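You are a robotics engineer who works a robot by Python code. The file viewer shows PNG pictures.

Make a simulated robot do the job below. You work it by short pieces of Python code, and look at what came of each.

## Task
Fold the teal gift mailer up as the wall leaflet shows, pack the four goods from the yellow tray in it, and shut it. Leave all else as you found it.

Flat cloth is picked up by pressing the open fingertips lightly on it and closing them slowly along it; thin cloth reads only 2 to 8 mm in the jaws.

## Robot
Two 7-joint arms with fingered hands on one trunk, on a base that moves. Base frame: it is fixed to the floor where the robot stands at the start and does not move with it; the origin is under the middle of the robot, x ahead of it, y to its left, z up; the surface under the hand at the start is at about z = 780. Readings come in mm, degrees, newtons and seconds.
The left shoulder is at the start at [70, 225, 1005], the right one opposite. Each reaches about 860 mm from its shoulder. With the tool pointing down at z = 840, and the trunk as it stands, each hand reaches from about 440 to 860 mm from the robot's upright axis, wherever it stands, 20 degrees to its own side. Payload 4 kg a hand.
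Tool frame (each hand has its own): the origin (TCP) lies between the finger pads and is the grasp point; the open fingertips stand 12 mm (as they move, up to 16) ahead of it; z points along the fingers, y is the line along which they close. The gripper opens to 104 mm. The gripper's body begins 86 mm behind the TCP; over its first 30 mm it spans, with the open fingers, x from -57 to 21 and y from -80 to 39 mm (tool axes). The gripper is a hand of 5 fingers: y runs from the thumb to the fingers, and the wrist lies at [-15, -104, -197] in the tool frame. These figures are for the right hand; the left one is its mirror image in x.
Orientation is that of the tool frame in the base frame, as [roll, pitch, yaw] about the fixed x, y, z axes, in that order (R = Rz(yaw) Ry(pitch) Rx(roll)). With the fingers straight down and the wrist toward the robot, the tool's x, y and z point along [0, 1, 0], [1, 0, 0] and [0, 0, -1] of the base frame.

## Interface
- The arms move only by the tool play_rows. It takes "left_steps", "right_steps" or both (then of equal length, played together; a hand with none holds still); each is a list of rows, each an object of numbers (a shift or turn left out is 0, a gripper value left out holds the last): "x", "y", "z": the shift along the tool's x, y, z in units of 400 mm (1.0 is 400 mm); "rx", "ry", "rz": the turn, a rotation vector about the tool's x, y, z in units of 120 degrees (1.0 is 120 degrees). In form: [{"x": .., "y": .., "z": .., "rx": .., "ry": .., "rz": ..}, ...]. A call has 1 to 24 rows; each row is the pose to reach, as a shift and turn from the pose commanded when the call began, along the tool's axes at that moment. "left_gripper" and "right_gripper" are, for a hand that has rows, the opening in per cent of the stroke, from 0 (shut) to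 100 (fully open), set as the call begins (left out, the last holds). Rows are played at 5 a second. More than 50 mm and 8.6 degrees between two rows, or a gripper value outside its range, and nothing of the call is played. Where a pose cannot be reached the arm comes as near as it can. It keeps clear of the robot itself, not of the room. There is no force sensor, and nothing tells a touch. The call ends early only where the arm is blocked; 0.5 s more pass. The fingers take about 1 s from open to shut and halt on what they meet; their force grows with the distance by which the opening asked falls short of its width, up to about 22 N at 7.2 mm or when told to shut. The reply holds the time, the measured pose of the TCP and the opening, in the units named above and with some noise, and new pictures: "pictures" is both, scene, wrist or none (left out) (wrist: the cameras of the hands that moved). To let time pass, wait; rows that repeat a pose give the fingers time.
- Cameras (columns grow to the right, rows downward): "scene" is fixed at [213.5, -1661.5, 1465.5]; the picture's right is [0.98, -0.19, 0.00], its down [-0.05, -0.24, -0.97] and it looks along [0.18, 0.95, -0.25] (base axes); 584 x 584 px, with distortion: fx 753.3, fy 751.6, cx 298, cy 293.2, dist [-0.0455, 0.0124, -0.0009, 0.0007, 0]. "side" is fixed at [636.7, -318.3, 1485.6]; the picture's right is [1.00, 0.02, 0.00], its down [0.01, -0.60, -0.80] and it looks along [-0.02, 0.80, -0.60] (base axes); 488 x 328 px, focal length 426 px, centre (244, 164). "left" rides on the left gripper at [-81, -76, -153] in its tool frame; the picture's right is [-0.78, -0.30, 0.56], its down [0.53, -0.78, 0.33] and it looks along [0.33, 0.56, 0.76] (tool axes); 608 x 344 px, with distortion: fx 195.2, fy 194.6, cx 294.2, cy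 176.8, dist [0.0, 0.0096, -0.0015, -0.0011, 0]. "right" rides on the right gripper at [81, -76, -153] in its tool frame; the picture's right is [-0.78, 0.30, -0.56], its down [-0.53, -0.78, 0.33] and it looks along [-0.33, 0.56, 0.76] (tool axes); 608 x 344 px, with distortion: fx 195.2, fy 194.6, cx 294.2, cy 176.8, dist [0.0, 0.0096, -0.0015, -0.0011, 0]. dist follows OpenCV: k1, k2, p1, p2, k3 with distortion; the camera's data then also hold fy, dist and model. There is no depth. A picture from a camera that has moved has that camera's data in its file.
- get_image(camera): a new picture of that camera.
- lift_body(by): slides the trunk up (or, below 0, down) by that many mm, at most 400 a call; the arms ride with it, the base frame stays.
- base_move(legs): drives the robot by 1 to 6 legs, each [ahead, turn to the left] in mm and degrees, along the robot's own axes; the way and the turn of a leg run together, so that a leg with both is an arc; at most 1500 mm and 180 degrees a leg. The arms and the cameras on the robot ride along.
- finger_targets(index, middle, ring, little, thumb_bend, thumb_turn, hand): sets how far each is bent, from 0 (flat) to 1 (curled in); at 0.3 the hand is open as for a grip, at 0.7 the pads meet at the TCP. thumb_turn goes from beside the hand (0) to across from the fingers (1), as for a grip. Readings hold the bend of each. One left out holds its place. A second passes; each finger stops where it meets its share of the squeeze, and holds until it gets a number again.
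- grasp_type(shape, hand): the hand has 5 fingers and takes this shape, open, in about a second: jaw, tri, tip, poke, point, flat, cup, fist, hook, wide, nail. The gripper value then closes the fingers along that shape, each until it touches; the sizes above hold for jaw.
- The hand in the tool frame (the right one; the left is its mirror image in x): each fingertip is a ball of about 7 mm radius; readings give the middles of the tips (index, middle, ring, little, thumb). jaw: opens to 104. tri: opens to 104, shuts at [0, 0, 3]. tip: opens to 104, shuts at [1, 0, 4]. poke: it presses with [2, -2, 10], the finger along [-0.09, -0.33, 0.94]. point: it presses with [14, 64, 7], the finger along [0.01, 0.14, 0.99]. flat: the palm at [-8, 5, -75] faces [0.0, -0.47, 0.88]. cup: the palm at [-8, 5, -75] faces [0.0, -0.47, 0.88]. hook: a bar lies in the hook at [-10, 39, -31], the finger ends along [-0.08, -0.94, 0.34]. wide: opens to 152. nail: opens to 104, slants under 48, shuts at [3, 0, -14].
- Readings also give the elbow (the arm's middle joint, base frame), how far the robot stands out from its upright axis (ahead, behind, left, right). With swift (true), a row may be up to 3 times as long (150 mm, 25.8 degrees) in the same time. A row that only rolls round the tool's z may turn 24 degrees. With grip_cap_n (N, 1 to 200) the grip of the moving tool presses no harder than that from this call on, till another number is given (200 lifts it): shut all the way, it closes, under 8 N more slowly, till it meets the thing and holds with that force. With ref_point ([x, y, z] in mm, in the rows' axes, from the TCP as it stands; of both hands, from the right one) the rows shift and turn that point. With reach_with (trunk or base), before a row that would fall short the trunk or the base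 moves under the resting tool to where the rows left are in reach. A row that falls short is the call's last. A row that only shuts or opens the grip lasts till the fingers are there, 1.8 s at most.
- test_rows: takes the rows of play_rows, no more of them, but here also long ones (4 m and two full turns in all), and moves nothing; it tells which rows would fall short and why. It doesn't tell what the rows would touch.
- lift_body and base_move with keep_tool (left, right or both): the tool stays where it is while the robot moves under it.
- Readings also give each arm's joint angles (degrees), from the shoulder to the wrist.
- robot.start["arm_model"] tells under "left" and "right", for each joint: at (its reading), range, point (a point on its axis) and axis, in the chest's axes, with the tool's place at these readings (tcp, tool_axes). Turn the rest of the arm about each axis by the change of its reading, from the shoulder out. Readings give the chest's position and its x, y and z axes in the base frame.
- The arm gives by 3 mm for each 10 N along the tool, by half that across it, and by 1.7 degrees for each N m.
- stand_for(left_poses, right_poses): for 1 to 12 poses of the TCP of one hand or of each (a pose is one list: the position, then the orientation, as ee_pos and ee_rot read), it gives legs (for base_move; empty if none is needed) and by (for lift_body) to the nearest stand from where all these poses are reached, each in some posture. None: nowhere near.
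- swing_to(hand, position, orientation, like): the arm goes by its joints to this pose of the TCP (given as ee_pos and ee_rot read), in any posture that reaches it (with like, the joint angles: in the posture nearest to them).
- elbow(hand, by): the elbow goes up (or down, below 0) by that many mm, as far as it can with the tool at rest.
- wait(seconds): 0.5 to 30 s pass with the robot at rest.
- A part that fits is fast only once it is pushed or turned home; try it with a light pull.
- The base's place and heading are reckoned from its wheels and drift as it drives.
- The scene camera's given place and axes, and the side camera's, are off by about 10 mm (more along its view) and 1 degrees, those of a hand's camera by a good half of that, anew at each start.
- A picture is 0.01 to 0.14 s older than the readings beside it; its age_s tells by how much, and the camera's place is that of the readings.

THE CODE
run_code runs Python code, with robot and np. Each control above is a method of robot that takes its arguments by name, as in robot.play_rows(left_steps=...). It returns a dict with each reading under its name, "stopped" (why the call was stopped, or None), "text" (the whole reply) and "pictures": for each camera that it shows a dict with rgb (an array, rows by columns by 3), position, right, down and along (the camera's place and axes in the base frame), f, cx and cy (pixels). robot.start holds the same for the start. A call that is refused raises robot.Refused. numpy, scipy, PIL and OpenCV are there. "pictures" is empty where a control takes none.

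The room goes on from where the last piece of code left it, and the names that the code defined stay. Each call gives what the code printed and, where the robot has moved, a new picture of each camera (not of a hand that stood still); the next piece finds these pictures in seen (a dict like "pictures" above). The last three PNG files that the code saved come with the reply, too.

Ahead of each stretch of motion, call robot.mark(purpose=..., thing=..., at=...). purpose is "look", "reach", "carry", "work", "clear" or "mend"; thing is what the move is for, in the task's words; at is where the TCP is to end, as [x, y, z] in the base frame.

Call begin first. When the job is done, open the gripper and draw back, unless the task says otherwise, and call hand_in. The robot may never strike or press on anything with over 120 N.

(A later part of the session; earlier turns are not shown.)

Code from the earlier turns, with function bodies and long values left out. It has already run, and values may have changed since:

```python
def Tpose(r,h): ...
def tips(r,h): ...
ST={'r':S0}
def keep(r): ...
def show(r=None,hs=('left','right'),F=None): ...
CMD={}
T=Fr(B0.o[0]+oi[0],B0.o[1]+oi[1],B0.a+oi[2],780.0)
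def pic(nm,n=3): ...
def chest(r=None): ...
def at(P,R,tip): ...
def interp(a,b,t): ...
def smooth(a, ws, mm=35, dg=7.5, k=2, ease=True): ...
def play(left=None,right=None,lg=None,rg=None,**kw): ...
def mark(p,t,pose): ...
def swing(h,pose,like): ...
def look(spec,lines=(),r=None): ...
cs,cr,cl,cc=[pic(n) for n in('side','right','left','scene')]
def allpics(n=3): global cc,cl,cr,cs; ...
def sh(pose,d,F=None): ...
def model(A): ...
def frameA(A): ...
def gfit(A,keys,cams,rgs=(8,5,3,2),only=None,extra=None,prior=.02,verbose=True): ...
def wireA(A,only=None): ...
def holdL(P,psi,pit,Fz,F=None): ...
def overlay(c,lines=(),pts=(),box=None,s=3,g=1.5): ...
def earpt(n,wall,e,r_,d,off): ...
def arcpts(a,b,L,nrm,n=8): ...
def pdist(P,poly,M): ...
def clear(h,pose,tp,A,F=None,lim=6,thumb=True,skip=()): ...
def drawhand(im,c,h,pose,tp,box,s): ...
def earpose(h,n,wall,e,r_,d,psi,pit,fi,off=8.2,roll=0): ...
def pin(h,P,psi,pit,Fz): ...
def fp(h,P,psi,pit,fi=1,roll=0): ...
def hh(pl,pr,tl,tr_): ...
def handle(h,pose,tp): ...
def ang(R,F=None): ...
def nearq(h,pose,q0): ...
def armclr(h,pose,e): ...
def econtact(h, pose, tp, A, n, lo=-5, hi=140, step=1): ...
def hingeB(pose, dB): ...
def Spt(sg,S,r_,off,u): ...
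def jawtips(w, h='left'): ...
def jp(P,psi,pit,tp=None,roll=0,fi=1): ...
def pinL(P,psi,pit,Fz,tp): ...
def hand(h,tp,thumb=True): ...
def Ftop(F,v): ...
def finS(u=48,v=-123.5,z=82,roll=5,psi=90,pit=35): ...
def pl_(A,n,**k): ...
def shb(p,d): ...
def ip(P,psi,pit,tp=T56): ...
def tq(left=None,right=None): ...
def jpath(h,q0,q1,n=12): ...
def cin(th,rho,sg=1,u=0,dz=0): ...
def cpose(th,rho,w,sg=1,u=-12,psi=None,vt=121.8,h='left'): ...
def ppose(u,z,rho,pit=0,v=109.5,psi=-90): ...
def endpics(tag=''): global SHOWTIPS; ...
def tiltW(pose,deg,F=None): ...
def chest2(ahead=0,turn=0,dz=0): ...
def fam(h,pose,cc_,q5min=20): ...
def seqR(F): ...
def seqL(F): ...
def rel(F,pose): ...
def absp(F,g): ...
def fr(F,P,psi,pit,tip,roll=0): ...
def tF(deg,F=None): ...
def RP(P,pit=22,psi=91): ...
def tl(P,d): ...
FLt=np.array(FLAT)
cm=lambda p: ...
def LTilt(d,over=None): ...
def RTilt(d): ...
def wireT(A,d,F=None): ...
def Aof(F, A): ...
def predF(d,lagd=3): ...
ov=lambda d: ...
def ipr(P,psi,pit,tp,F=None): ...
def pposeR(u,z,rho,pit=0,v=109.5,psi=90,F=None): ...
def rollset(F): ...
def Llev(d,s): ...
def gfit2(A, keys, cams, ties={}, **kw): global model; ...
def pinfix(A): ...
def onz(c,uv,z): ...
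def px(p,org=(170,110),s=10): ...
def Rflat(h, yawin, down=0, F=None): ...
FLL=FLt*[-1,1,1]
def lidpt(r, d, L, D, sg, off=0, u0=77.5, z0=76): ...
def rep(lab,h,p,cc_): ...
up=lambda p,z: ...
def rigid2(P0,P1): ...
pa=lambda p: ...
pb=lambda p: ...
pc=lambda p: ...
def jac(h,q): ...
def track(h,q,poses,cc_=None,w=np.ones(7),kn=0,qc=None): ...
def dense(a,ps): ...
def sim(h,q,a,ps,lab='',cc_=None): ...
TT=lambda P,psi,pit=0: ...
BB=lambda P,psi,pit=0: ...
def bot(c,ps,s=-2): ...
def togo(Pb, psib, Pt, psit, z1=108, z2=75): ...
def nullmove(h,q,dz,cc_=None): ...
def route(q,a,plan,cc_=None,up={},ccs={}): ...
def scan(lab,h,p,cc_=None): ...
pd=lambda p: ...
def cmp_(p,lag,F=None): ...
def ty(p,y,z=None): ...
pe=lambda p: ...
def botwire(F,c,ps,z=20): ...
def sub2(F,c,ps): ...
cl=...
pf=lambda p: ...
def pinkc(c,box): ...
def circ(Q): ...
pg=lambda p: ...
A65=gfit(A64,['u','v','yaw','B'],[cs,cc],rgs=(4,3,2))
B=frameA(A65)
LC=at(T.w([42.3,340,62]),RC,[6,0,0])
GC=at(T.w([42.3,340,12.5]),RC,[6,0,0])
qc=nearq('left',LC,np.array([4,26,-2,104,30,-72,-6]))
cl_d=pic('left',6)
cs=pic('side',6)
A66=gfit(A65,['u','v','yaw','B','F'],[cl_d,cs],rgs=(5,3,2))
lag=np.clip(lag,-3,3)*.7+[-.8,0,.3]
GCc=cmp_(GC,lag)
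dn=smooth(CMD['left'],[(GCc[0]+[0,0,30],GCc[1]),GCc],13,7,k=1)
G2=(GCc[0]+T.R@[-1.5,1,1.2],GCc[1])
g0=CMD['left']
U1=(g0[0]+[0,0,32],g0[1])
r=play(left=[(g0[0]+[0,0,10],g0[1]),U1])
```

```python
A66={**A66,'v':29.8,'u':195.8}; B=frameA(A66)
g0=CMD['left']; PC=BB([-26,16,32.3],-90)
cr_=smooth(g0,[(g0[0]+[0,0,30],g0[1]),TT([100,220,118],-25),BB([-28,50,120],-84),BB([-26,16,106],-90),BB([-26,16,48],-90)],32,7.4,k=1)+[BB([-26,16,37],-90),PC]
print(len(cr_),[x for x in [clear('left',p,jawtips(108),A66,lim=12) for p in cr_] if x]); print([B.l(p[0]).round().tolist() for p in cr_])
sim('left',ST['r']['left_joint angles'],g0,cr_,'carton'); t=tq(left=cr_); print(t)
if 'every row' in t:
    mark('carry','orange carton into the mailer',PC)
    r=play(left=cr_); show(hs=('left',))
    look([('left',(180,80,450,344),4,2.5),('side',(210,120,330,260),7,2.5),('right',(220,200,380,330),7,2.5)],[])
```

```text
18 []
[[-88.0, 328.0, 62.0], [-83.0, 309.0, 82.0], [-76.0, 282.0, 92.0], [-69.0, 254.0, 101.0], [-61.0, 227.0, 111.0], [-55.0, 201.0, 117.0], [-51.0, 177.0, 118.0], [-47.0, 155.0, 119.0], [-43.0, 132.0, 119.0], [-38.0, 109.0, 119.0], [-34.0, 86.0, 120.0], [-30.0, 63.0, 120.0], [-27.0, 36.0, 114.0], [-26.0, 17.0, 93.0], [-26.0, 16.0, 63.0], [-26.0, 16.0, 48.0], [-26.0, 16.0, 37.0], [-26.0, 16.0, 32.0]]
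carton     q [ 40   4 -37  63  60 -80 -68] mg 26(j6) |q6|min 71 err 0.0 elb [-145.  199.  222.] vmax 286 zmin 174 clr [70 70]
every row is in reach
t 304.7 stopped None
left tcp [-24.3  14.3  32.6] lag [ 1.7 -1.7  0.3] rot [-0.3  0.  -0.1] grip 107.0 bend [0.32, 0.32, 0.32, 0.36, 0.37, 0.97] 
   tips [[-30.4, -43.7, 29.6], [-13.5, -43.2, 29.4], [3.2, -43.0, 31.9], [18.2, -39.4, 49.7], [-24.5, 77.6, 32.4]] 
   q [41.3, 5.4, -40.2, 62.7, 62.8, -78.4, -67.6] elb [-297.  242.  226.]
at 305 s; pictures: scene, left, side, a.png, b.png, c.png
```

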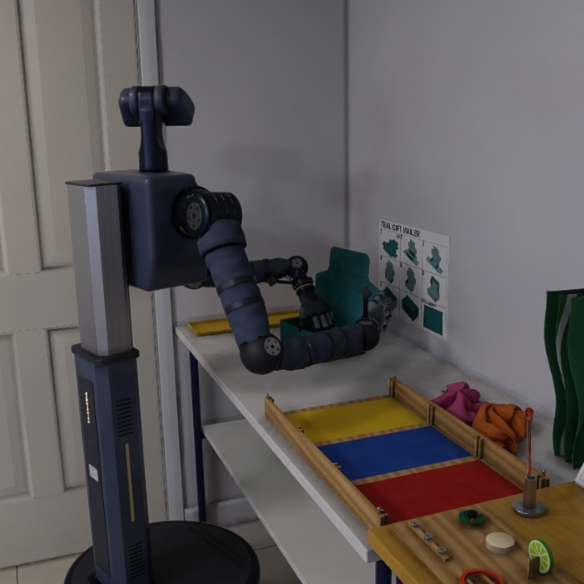

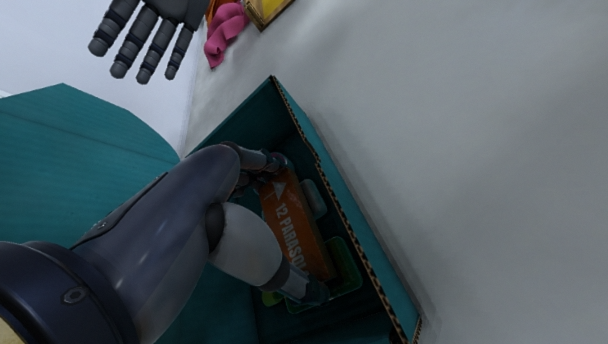

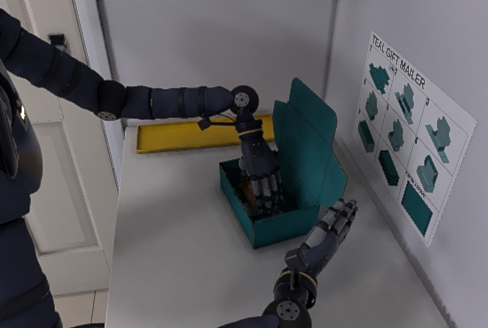

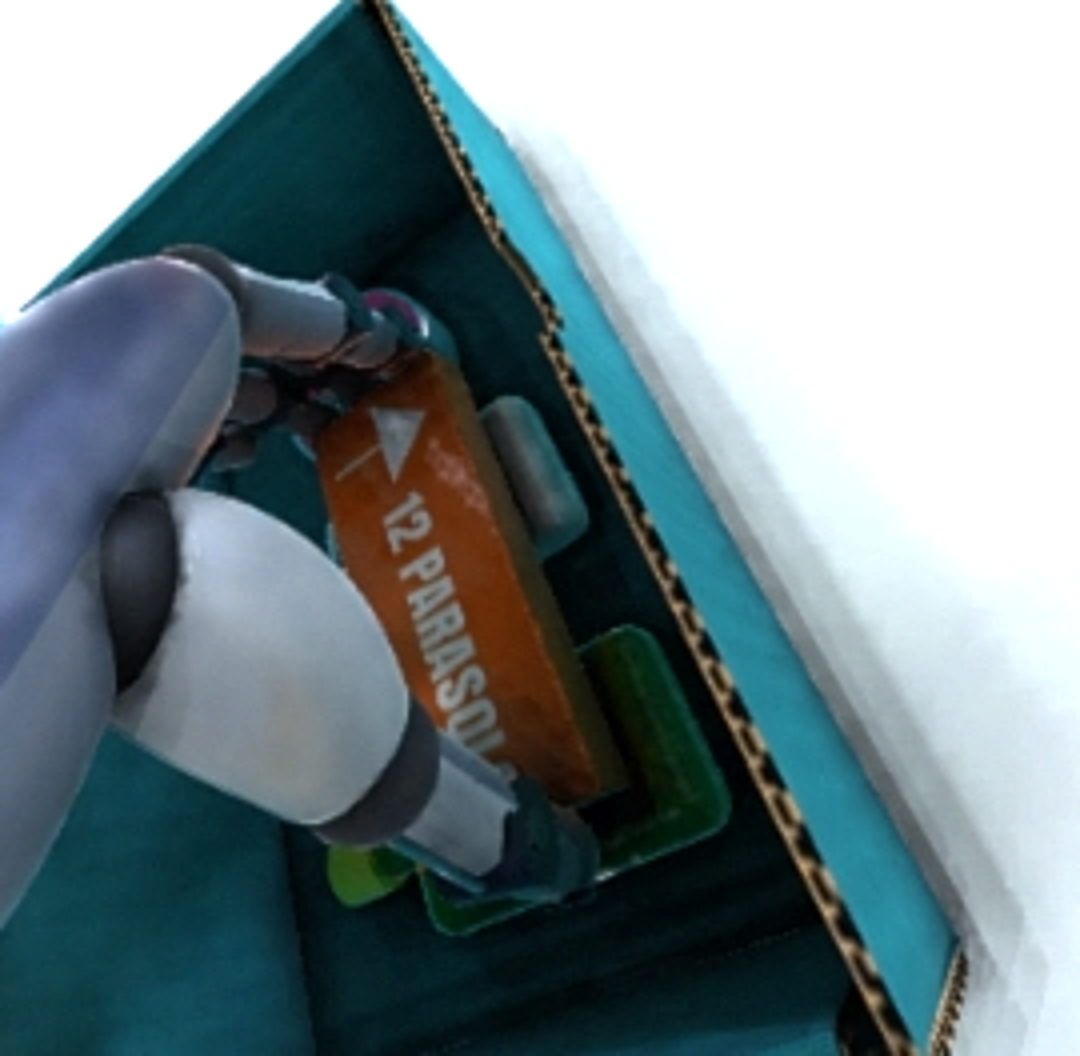

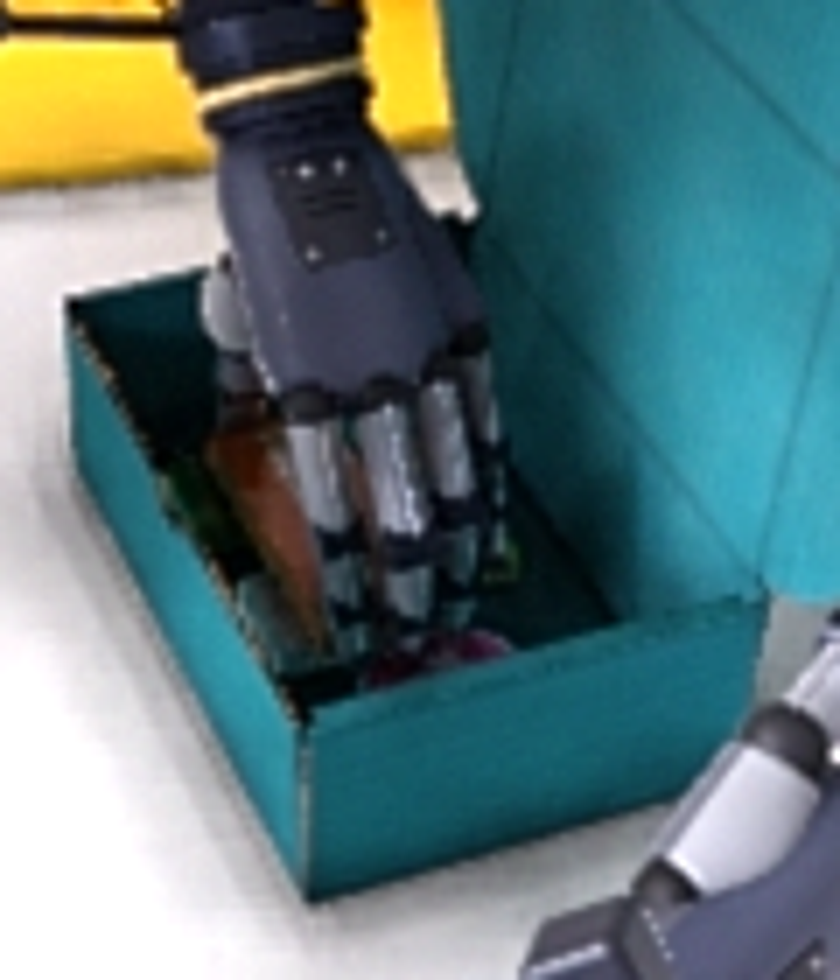

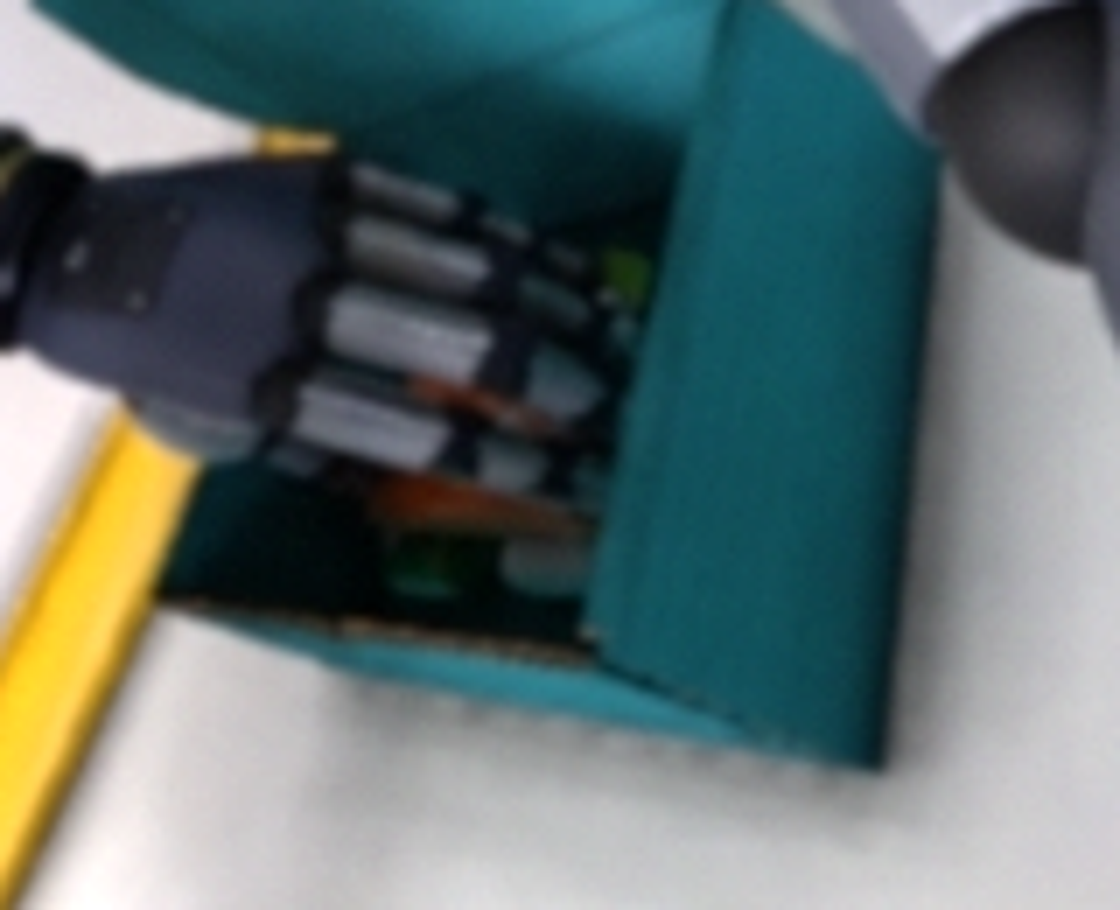

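```python
FD=np.array([0,.82,.572]); FD/=np.linalg.norm(FD); PN=np.array([0,-FD[2],FD[1]]); TPF={'left':FLL,'right':FLt}; SG={'left':1,'right':-1}
def Rfn(f,n,F=None):
    F=F or B; f=np.array(f,float); f/=np.linalg.norm(f); n=np.array(n,float); n-=f*(n@f); n/=np.linalg.norm(n)
    return F.R@np.c_[f,n,np.cross(f,n)]@np.c_[FD,PN,np.cross(FD,PN)].T
HU,HZ_=80.6,75.7
def lp(r,d,L,D,sg,off=0): return lidpt(r,d,L,D,sg,off,u0=HU,z0=HZ_)
def Redge(h,a,dip=0,roll=0):
    sg=SG[h]; a_=np.radians(a); d=np.radians(dip); f=np.array([np.cos(a_)*np.cos(d),-sg*np.sin(a_)*np.cos(d),-np.sin(d)])
    n=np.array([-np.sin(a_),-sg*np.cos(a_),0]); up=np.cross(n,f)*sg; up*=np.sign(up[2]); r=np.radians(roll); return Rfn(f,n*np.cos(r)-up*np.sin(r)),f,n
def flapA(h,D,L,a=28,s=26,r=106,gap=0,dip=0):
    R,f,n=Redge(h,a,dip); E=lp(r,65.2,L,D,SG[h]); return at(B.w(E+s*f-(8+gap)*n),R,TPF[h][1])
def flapB(h,D,L,a=28,d=39,r=106,dip=0,roll=0,off=8):
    R,f,n=Redge(h,a,dip,roll); return at(B.w(lp(r,d,L,D,SG[h],off)),R,TPF[h][1])
def flapseq(h):
    return [flapA(h,0,-12),flapA(h,0,-6),flapA(h,4,0),flapA(h,18,1),flapA(h,33,1),flapA(h,48,1),flapA(h,62,1),flapB(h,79,1),flapB(h,96,1)],[flapB(h,96,L,a=28+L*.06,dip=L*.2,roll=L*.14,r=106-L*.03) for L in(10,20,30,40,50)]
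def tk(L,K,d,off=0,v=0):
    L_=np.radians(L); t=np.radians(L+K); return np.array([HU-145.4*np.sin(L_)-d*np.sin(t)+off*np.cos(t),v,HZ_+145.4*np.cos(L_)+d*np.cos(t)+off*np.sin(t)])
def Rpalm(h,yaw,dip):
    a=np.radians(yaw); d=np.radians(dip); return Rfn([np.cos(a)*np.cos(d),-SG[h]*np.sin(a)*np.cos(d),-np.sin(d)],[0,0,-1])
def backstop(h,uf=.22,dip=45,v=-5,z=60,u=90):
    sg=SG[h]; d=np.radians(dip); c=np.sqrt(1-uf*uf); return at(B.w([u,sg*v,z]),Rfn([uf,-sg*c*np.cos(d),-c*np.sin(d)],[-1,0,0]),TPF[h][1])
Qs={}
for h in('left','right'):
    A_,B_=flapseq(h)
    if h=='left':
        a=CMD[h]; q=np.array(ST['r']['left_joint angles']); ps=smooth(a,[BB([-26,14,118],-90),(B.w([-30,150,165]),interp(BB([0,0,0],-90),A_[0],.55)[1]),sh(A_[0],[-20,35,0])],32,8,k=1); q=sim(h,q,a,ps,'to flap'); a=ps[-1]
    else: a=CMD[h]; q=np.array(ST['r']['right_joint angles'])
    q=sim(h,q,a,A_,'fold'); q=sim(h,q,A_[-1],B_,'tilt'); Qs[h]=(q,B_[-1])
    for p,(D,L) in((A_[2],(4,0)),(A_[6],(62,1)),(A_[-1],(96,1)),(B_[2],(96,30)),(B_[-1],(96,50))):
        print('    ',D,L,clear(h,p,TPF[h],{**A66,'Tr':90,'Ir':90,'L':L+4.5,'Dl':D,'Dr':D},lim=6))
for h in('left','right'):
    for uf,dip in((.22,45),(.35,45),(.35,30),(.35,60)): scan(f'backstop {h} {uf} {dip}',h,backstop(h,uf,dip)) if (uf,dip)==(.22,45) else rep(f'backstop {uf} {dip}',h,backstop(h,uf,dip),chest())
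    for yaw in(25,45):
        rep(f'tuck0 {yaw}',h,at(B.w(tk(48,0,69)+[14,0,8]),Rpalm(h,yaw,0),TPF[h][1]),chest()); rep(f'tuck1 {yaw}',h,at(B.w(tk(68,106,42,8)),Rpalm(h,yaw,15),TPF[h][1]),chest())
```

```text
to flap    q [ 16  10   6  80  94 -61   8] mg 27(j6) |q6|min 61 err 0.0 elb [-270.  208.  158.] vmax 265 zmin 158 clr [118  29]
fold       q [  1   4   0 100  86 -54  14] mg 27(j2) |q6|min 54 err 0.0 elb [-336.  147.  136.] vmax 204 zmin 136 clr [159  68]
tilt       q [ -8  10  -1 106  80 -56  14] mg 28(j2) |q6|min 54 err 0.0 elb [-395.  160.  139.] vmax 160 zmin 135 clr [178 164]
     4 0 ['Dl:l8 2']
     62 1 ['Dl:r8 -1']
     96 1 ['Dl:m8 -0']
     96 30 ['Dl:m8 -0']
     96 50 ['Dl:i8 -2']
fold       q [ -6  31 -18 111 104 -14  13] mg 33(j4) |q6|min 14 err 0.0 elb [-170. -471.  177.] vmax -442 zmin 175
tilt       q [-10  45 -30 115  81  -5  36] mg 28(j4) |q6|min 3 err 0.0 elb [-162. -532.  223.] vmax -481 zmin 184
     4 0 ['Dr:l8 2']
     62 1 ['Dr:r8 -1']
     96 1 ['Dr:m8 -0']
     96 30 ['Dr:m8 -0']
     96 50 ['Dr:i8 -2']
backstop left 0.22 45
     15 [ 50  -8   1  41  40 -97  -1] [-92. 158. 268.]
     20 [ 50  -3 -13  41  54 -93   3] [-96. 182. 268.]
     10 [  50  -13   15   41   25 -100   -5] [-85. 136. 273.]
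     25 [ 52   2 -28  41  68 -88   5] [-98. 205. 275.]
     29 [ 55   6 -42  41  82 -83   7] [-98. 226. 287.]
     33 [ 59  10 -57  41  96 -78   7] [-95. 243. 303.]
     35 [ 63  12 -72  41 110 -73   6] [-90. 256. 323.]
     36 [ 68  13 -87  41 125 -68   3] [-83. 263. 345.]
     23 [  74   12 -102   41  141  -64   -1] [-75. 264. 368.]
   backstop 0.35 45 left mg 43 [ 66  20 -87  57 120 -54  11] elb [-109.  298.  338.] wr [176. 215. 245.]
   backstop 0.35 30 left mg 39 [ 51  16 -58  45 113 -67  -3] elb [-132.  267.  271.] wr [168. 256. 189.]
   backstop 0.35 60 left mg 40 [ 69  17 -85  62  98 -60  30] elb [-93. 283. 350.] wr [187. 162. 288.]
   tuck0 25 left mg 14 [-19  -6 -18 130  16 -46 -28] elb [-424.   47.  148.] wr [-133.   84.  253.]
   tuck1 25 left mg 26 [-15   5 -24 118   7 -45 -11] elb [-426.  110.  142.] wr [-120.   80.  185.]
   tuck0 45 left mg 21 [ -8  -2  -5 123  49 -65 -49] elb [-371.   93.  135.] wr [-94. 171. 253.]
   tuck1 45 left mg 32 [ -3  20 -24 112  42 -48 -30] elb [-387.  215.  151.] wr [-83. 162. 185.]
backstop right 0.22 45
     17 [ 37   0   0  63  46 -98  12] [  -5. -244.  213.]
     12 [  38   -7   13   63   32 -103    6] [ -15. -206.  218.]
     23 [ 38   8 -13  63  59 -92  17] [   9. -281.  218.]
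     8 [  41  -14   26   63   18 -107   -2] [ -22. -170.  232.]
     31 [ 41  15 -26  63  72 -84  21] [  26. -313.  232.]
     39 [ 45  22 -41  63  84 -76  22] [  45. -340.  255.]
     47 [ 51  27 -56  63  97 -68  22] [  63. -359.  284.]
     53 [ 59  30 -73  63 110 -60  20] [  81. -369.  317.]
     39 [ 68  31 -90  63 125 -53  16] [  97. -369.  354.]
     21 [  77   30 -108   63  143  -47    9] [ 109. -359.  390.]
   backstop 0.35 45 right mg 57 [ 55  34 -72  74 101 -50  29] elb [  69. -393.  307.] wr [ 251. -149.  245.]
   backstop 0.35 30 right mg 52 [ 43  31 -55  67 112 -53   8] elb [  35. -394.  258.] wr [ 259. -189.  189.]
   backstop 0.35 60 right mg 53 [ 69  30 -88  76  93 -53  47] elb [ 100. -364.  359.] wr [240. -95. 288.]
   tuck0 25 right mg 11 [-24  -6 -22 133  -8 -40  -8] elb [-335. -309.  158.] wr [ -85. -150.  253.]
   tuck1 25 right mg 24 [  53   35 -112  120  -20  -74  100] elb [  54. -404.  288.] wr [ -74. -141.  185.]
   tuck0 45 right mg 13 [-17  -2  -5 131  38 -55 -40] elb [-285. -323.  142.] wr [ -15. -214.  253.]
   tuck1 45 right mg 25 [  59   48 -114  119  -24  -43   94] elb [  52. -467.  335.] wr [  -8. -201.  185.]
at 305 s; pictures: none, as the robot has not moved
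```

```python
l0=CMD['left']; PRE={h:sh(flapA(h,0,-12),[-22,42*SG[h],0]) for h in SG}
ls=[sh(l0,[-1,1,0])]*2+smooth(sh(l0,[-1,1,0]),[BB([-27,17,80],-90),BB([-30,25,122],-88),(B.w([-38,110,160]),interp(BB([0,0,0],-90),PRE['left'],.5)[1]),PRE['left']],32,8,k=1)
print(len(ls),[x for x in [clear('left',p,jawtips(117),A66,lim=14) for p in ls[2:]] if x],clear('left',ls[-1],FLL,A66,lim=40))
print([B.l(p[0]).round().tolist() for p in ls])
sim('left',ST['r']['left_joint angles'],l0,ls,'pre'); t=tq(left=ls); print(t)
A0_={h:sh(flapA(h,0,-12),[0,7*SG[h],0]) for h in SG}
if 'every row' in t:
    mark('reach','left dust flap of the lid',A0_['left'])
    r=play(left=ls,lg=77,grip_cap_n=200); show(hs=('left',))
    look([('side',(190,60,370,260),5,2.2),('left',None,2,1.8)],[])
```

```text
21 [] ['Dl:m8 33']
[[-27.0, 17.0, 32.0], [-27.0, 17.0, 32.0], [-27.0, 17.0, 50.0], [-27.0, 18.0, 81.0], [-29.0, 24.0, 113.0], [-31.0, 36.0, 127.0], [-32.0, 47.0, 132.0], [-33.0, 58.0, 137.0], [-34.0, 69.0, 142.0], [-35.0, 80.0, 147.0], [-36.0, 91.0, 152.0], [-37.0, 102.0, 157.0], [-36.0, 112.0, 161.0], [-31.0, 121.0, 165.0], [-25.0, 129.0, 169.0], [-20.0, 137.0, 173.0], [-15.0, 145.0, 177.0], [-9.0, 153.0, 181.0], [-4.0, 161.0, 185.0], [2.0, 169.0, 188.0], [4.0, 173.0, 190.0]]
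pre        q [ 16  10   7  79  94 -62   8] mg 27(j6) |q6|min 62 err 0.0 elb [-271.  209.  158.] vmax 252 zmin 158 clr [131  45]
every row is in reach
t 309.4 stopped None
left tcp [  5.6 173.3 189.4] lag [ 1.4  0.  -1. ] rot [-0.3  0.   0.2] grip 116.9 bend [0.27, 0.27, 0.26, 0.22, 0.11, 0.97] 
   tips [[70.8, 182.2, 195.2], [71.1, 180.7, 178.8], [71.2, 183.7, 160.9], [66.3, 204.3, 145.2], [-59.8, 167.0, 189.1]] 
   q [15.8, 13.6, 2.6, 78.9, 99.3, -58.2, 6.6] elb [-424.  288.  163.]
at 309 s; pictures: scene, left, side, a.png, b.png
```

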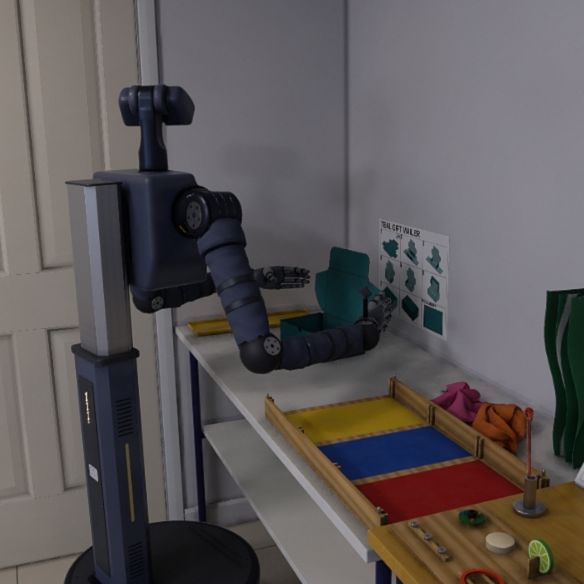

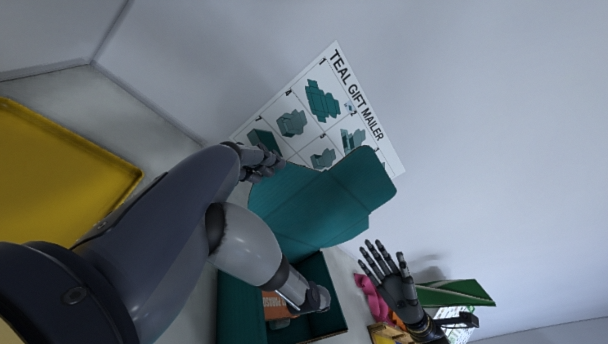

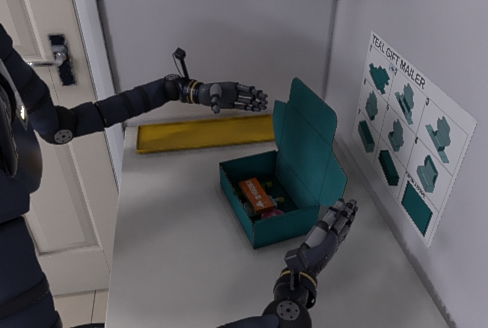

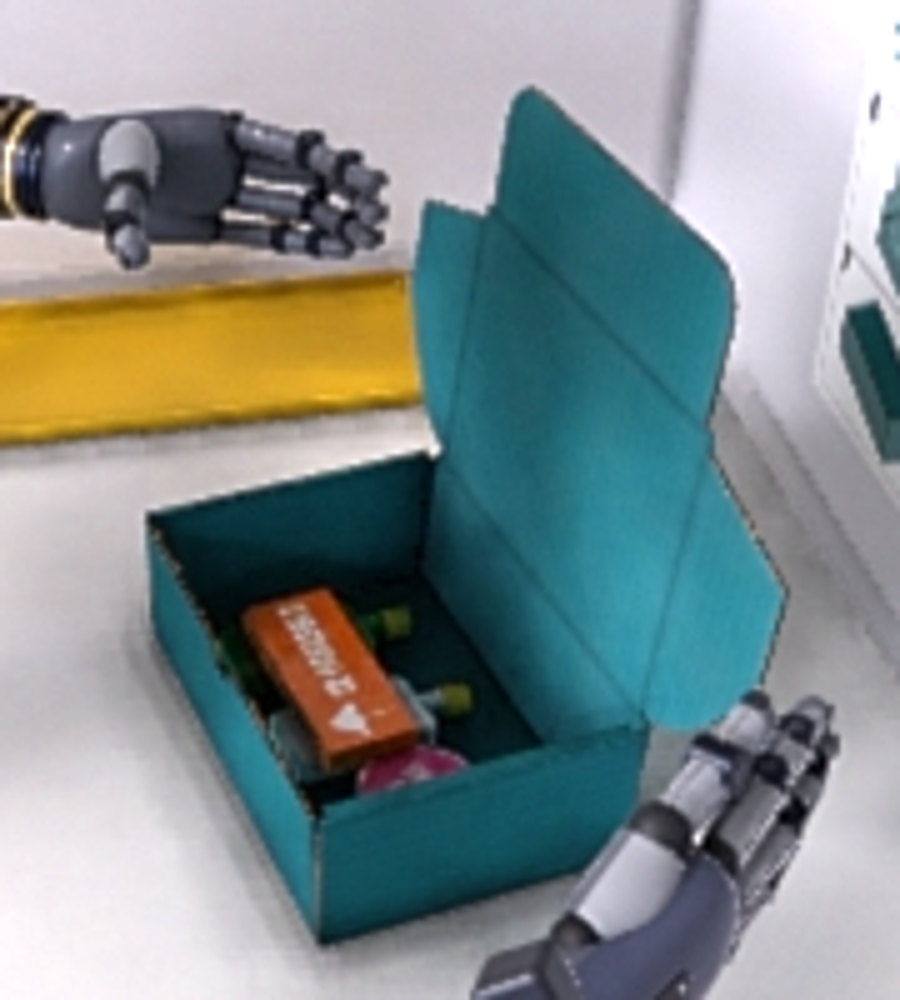

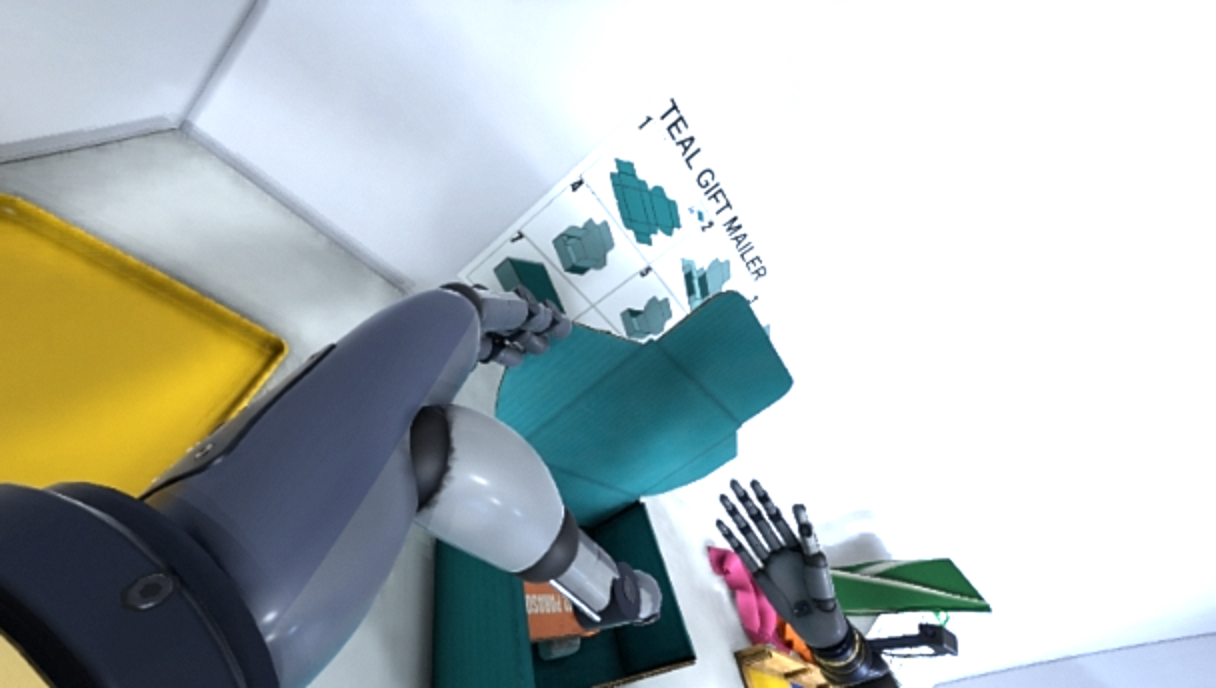

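```python
r=keep(robot.grasp_type(shape='flat',hand='left')); print(r['left_fingertips'],r['right_fingertips'])
allpics(); A67=gfit({**A66,'Dr':0,'Dl':0},['u','v','yaw','B','L','Dl','Dr','K'],[cs,cc,cl,cr],rgs=(5,3,2))
A67b=gfit({**A66,'Dr':0,'Dl':0},['u','v','yaw','B','Dl','Dr'],[cl,cr],rgs=(5,3,2))
for A_ in(A67,A67b):
    F=frameA(A_); m=model(A_); print([B.l(F.w(m[k][0][4:6])).round(1).tolist() for k in('Dl','Dr')],B.l(F.w(m['L'][0][[0,3]])).round(1).tolist())
look([('left',(230,120,420,344),4.5,2),('right',(180,90,400,330),4.5,2),('side',(190,60,370,260),5,2.2)],wireA(A67))
```

```text
[[-11.9, 95.0, -24.6], [10.6, 102.5, -15.7], [32.2, 94.2, -18.5], [53.1, 71.3, -31.3], [-48.9, 51.8, -44.9]] [[12.3, 97.8, -24.7], [-10.4, 105.4, -19.2], [-32.1, 97.8, -23.8], [-55.3, 75.6, -36.0], [40.0, 57.1, -47.0]]
u=195.9±0.4 v=27.7±0.2 yaw=11.3±0.1 B=87.1±0.5 L=-3.6±0.7 Dl=-0.7±0.8 Dr=-1.2±0.6 K=0.3±0.6 n [129, 90, 98, 98] med 0.5
u=195.7±0.4 v=27.3±0.3 yaw=10.9±0.1 B=85.5±0.1 Dl=-0.7±0.6 Dr=-1.2±0.5 n [100, 97] med 0.32
[[[87.4, 165.5, 140.7], [93.1, 165.5, 189.9]], [[85.9, -170.9, 140.6], [91.6, -170.9, 189.8]]] [[77.6, -105.6, 75.8], [78.8, 100.4, 75.8]]
[[[89.8, 164.6, 140.6], [94.9, 164.5, 189.9]], [[85.9, -171.8, 140.6], [91.1, -171.9, 189.8]]] [[78.6, -106.5, 75.7], [81.3, 99.5, 75.7]]
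at 310 s; pictures: scene, left, side, a.png, b.png, c.png
```

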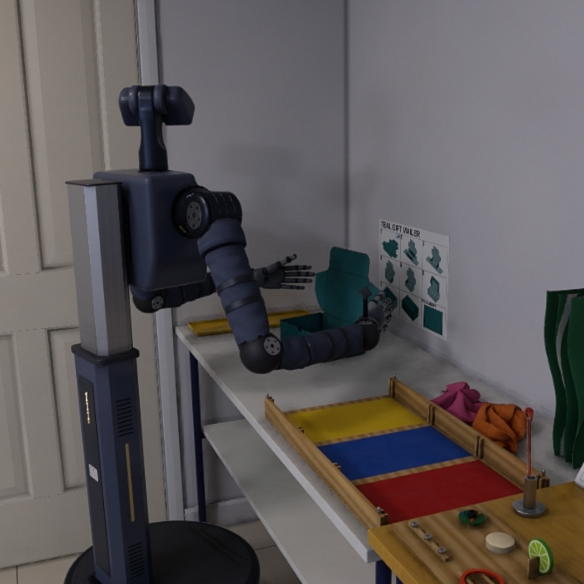

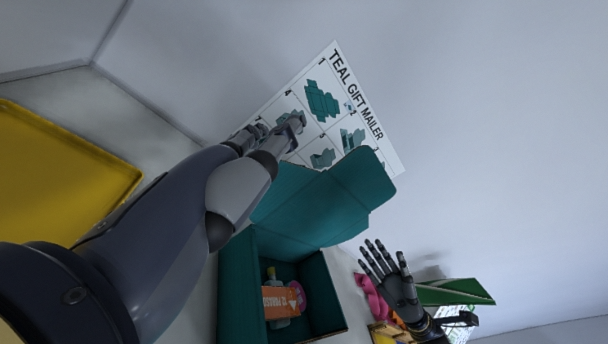

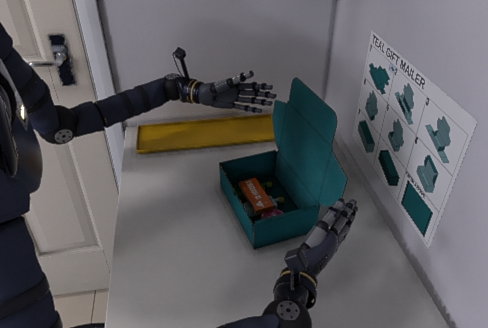

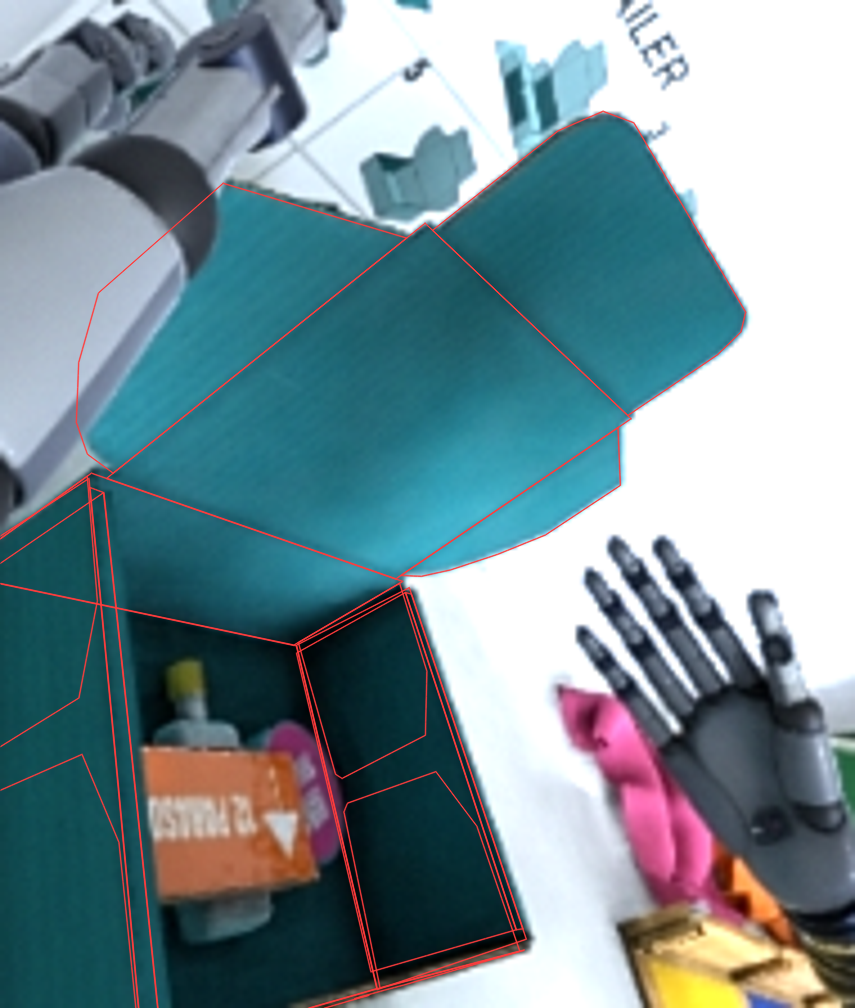

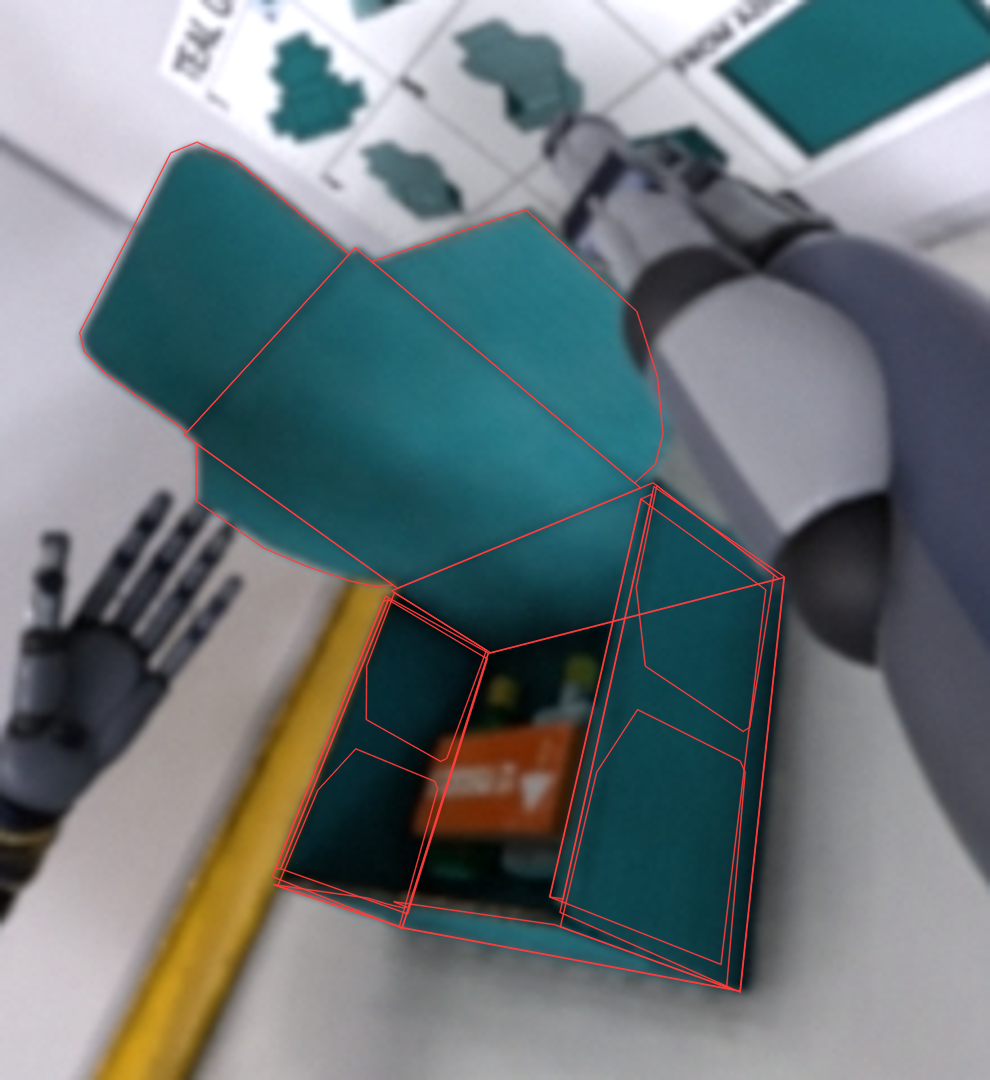

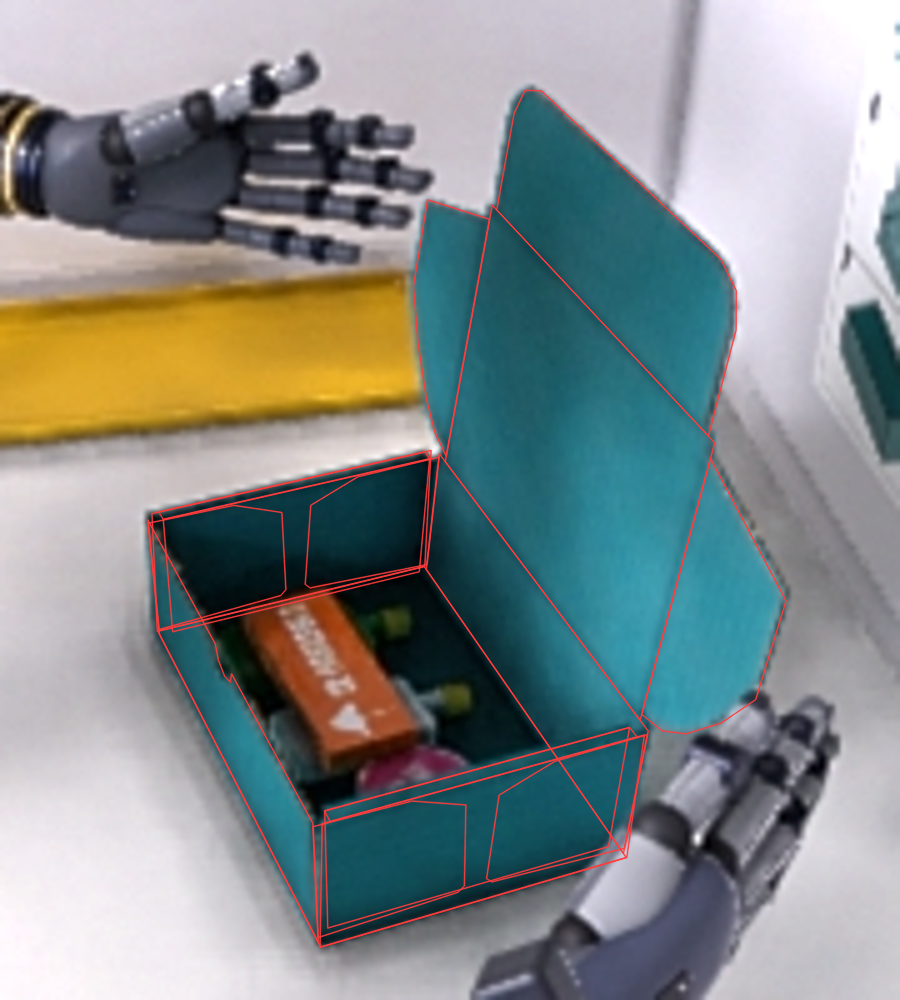

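```python
B=frameA(A67); HU=79.2
LAG={'left':np.array([1.4,0,-1.]),'right':np.array([1.5,-.8,-5.])}
cmh=lambda h,p:sh(p,-LAG[h])
A0_={h:sh(flapA(h,0,-13),[0,3*SG[h],0]) for h in SG}
sq={h:smooth(CMD[h],[cmh(h,sh(A0_[h],[-3,16*SG[h],0])),cmh(h,A0_[h])],16,6,k=1) for h in SG}
for h in SG: print(h,[clear(h,sh(p,LAG[h]),TPF[h],A67,lim=8) for p in sq[h]])
mark('reach','dust flaps of the lid',A0_['right'])
r=play(left=sq['left'],right=sq['right']); show()
for h in SG: LAG[h]=B.R.T@(Tpose(r,h)[0]-CMD[h][0]); print(h,r[h+'_fingertips'],'tip err',(B.l(tips(r,h)[1])-B.l(A0_[h][0]+A0_[h][1]@TPF[h][1])).round(1))
err={h:B.l(tips(r,h)[1])-B.l(CMD[h][0]+CMD[h][1]@TPF[h][1]) for h in SG}
if max(np.abs(e).max() for e in err.values())<8:
    LAG.update(err)
    st=[(0,-7),(2,-2),(9,1),(20,1.5),(32,1.5),(43,1.5),(50,1.5)]
    sq={h:[cmh(h,flapA(h,D,L)) for D,L in st] for h in SG}
    mark('work','dust flaps of the lid: fold them in',sq['right'][-1])
    r=play(left=sq['left'],right=sq['right']); allpics()
    A68=gfit({**A67,'Dl':50,'Dr':50,'L':4},['u','v','yaw','L','Dl','Dr'],[cs,cc,cl,cr],rgs=(10,6,3,2)); show()
    look([('left',(200,100,420,344),4,2),('right',(180,90,400,330),4,2),('side',(190,60,370,260),5,2.2)],wireA(A68))
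```

```text
left [[], [], [], []]
right [[], [], [], [], [], [], []]
t 312.2 stopped None
left tcp [ 24.1 132.5 189.7] lag [-1.1 -1.8 -1.3] rot [-0.3 -0.1 -0.1] grip 0.2 bend [0.0, 0.01, 0.0, 0.03, 0.7, 0.0] 
   tips [[116.6, 168.4, 202.4], [125.8, 163.8, 179.0], [119.2, 168.0, 157.4], [93.3, 173.8, 134.3], [74.1, 185.7, 229.9]] 
   q [18.6, 12.7, -4.5, 77.2, 99.9, -52.3, 6.3] elb [-411.  280.  165.]
right tcp [  27.4 -134.1  189.3] lag [ 2.3 -0.6 -5.7] rot [0.1 0.4 0.2] grip 0.0 bend [0.0, 0.0, 0.0, 0.0, 0.7, 0.0] 
   tips [[121.7, -170.1, 200.9], [129.8, -165.5, 178.2], [121.5, -169.1, 156.5], [97.9, -178.6, 133.4], [78.9, -187.5, 228.8]] 
   q [5.0, 28.3, -9.2, 92.9, 112.8, -29.5, 7.1] elb [-401. -397.  177.]
left [[-12.7, 96.1, -24.7], [10.7, 104.6, -19.2], [32.3, 98.5, -24.2], [55.3, 73.5, -33.2], [-40.4, 55.9, -46.8]] tip err [-4.  -2.2  0. ]
right [[12.3, 97.8, -24.7], [-10.4, 105.4, -19.2], [-32.1, 97.8, -23.8], [-55.3, 75.6, -36.0], [40.0, 57.1, -47.0]] tip err [ 0.   0.6 -0.8]
u=168.6±0.2 v=29.6±0.3 yaw=8.2±0.1 L=-3.3±0.1 Dl=36.3±1.0 Dr=25.7±0.9 n [107, 62, 97, 64] med 0.5
t 314.1 stopped None
left tcp [-46.1 112.5 193.7] lag [1.2 2.3 1.4] rot [ 0.1 -0.3  1. ] grip 0.2 bend [0.0, 0.0, 0.0, 0.05, 0.7, 0.0] 
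   tips [[46.2, 149.5, 206.3], [58.4, 147.5, 184.5], [49.6, 152.7, 162.9], [21.2, 154.2, 139.8], [2.6, 166.4, 234.4]] 
   q [4.9, 14.0, -4.3, 95.4, 96.2, -47.6, 12.0] elb [-487.  278.  148.]
right tcp [ -48.8 -110.   191.8] lag [ 2.7 -2.3 -5.4] rot [-0.4  0.2 -1. ] grip 0.0 bend [0.0, 0.0, 0.0, 0.01, 0.7, 0.0] 
   tips [[44.8, -147.9, 204.0], [53.2, -144.2, 181.3], [45.4, -148.0, 160.1], [19.8, -156.7, 136.6], [1.5, -164.1, 232.0]] 
   q [-8.0, 31.0, -11.1, 108.6, 108.6, -19.1, 10.1] elb [-463. -420.  181.]
at 315 s; pictures: scene, right, left, side, a.png, b.png, c.png
```

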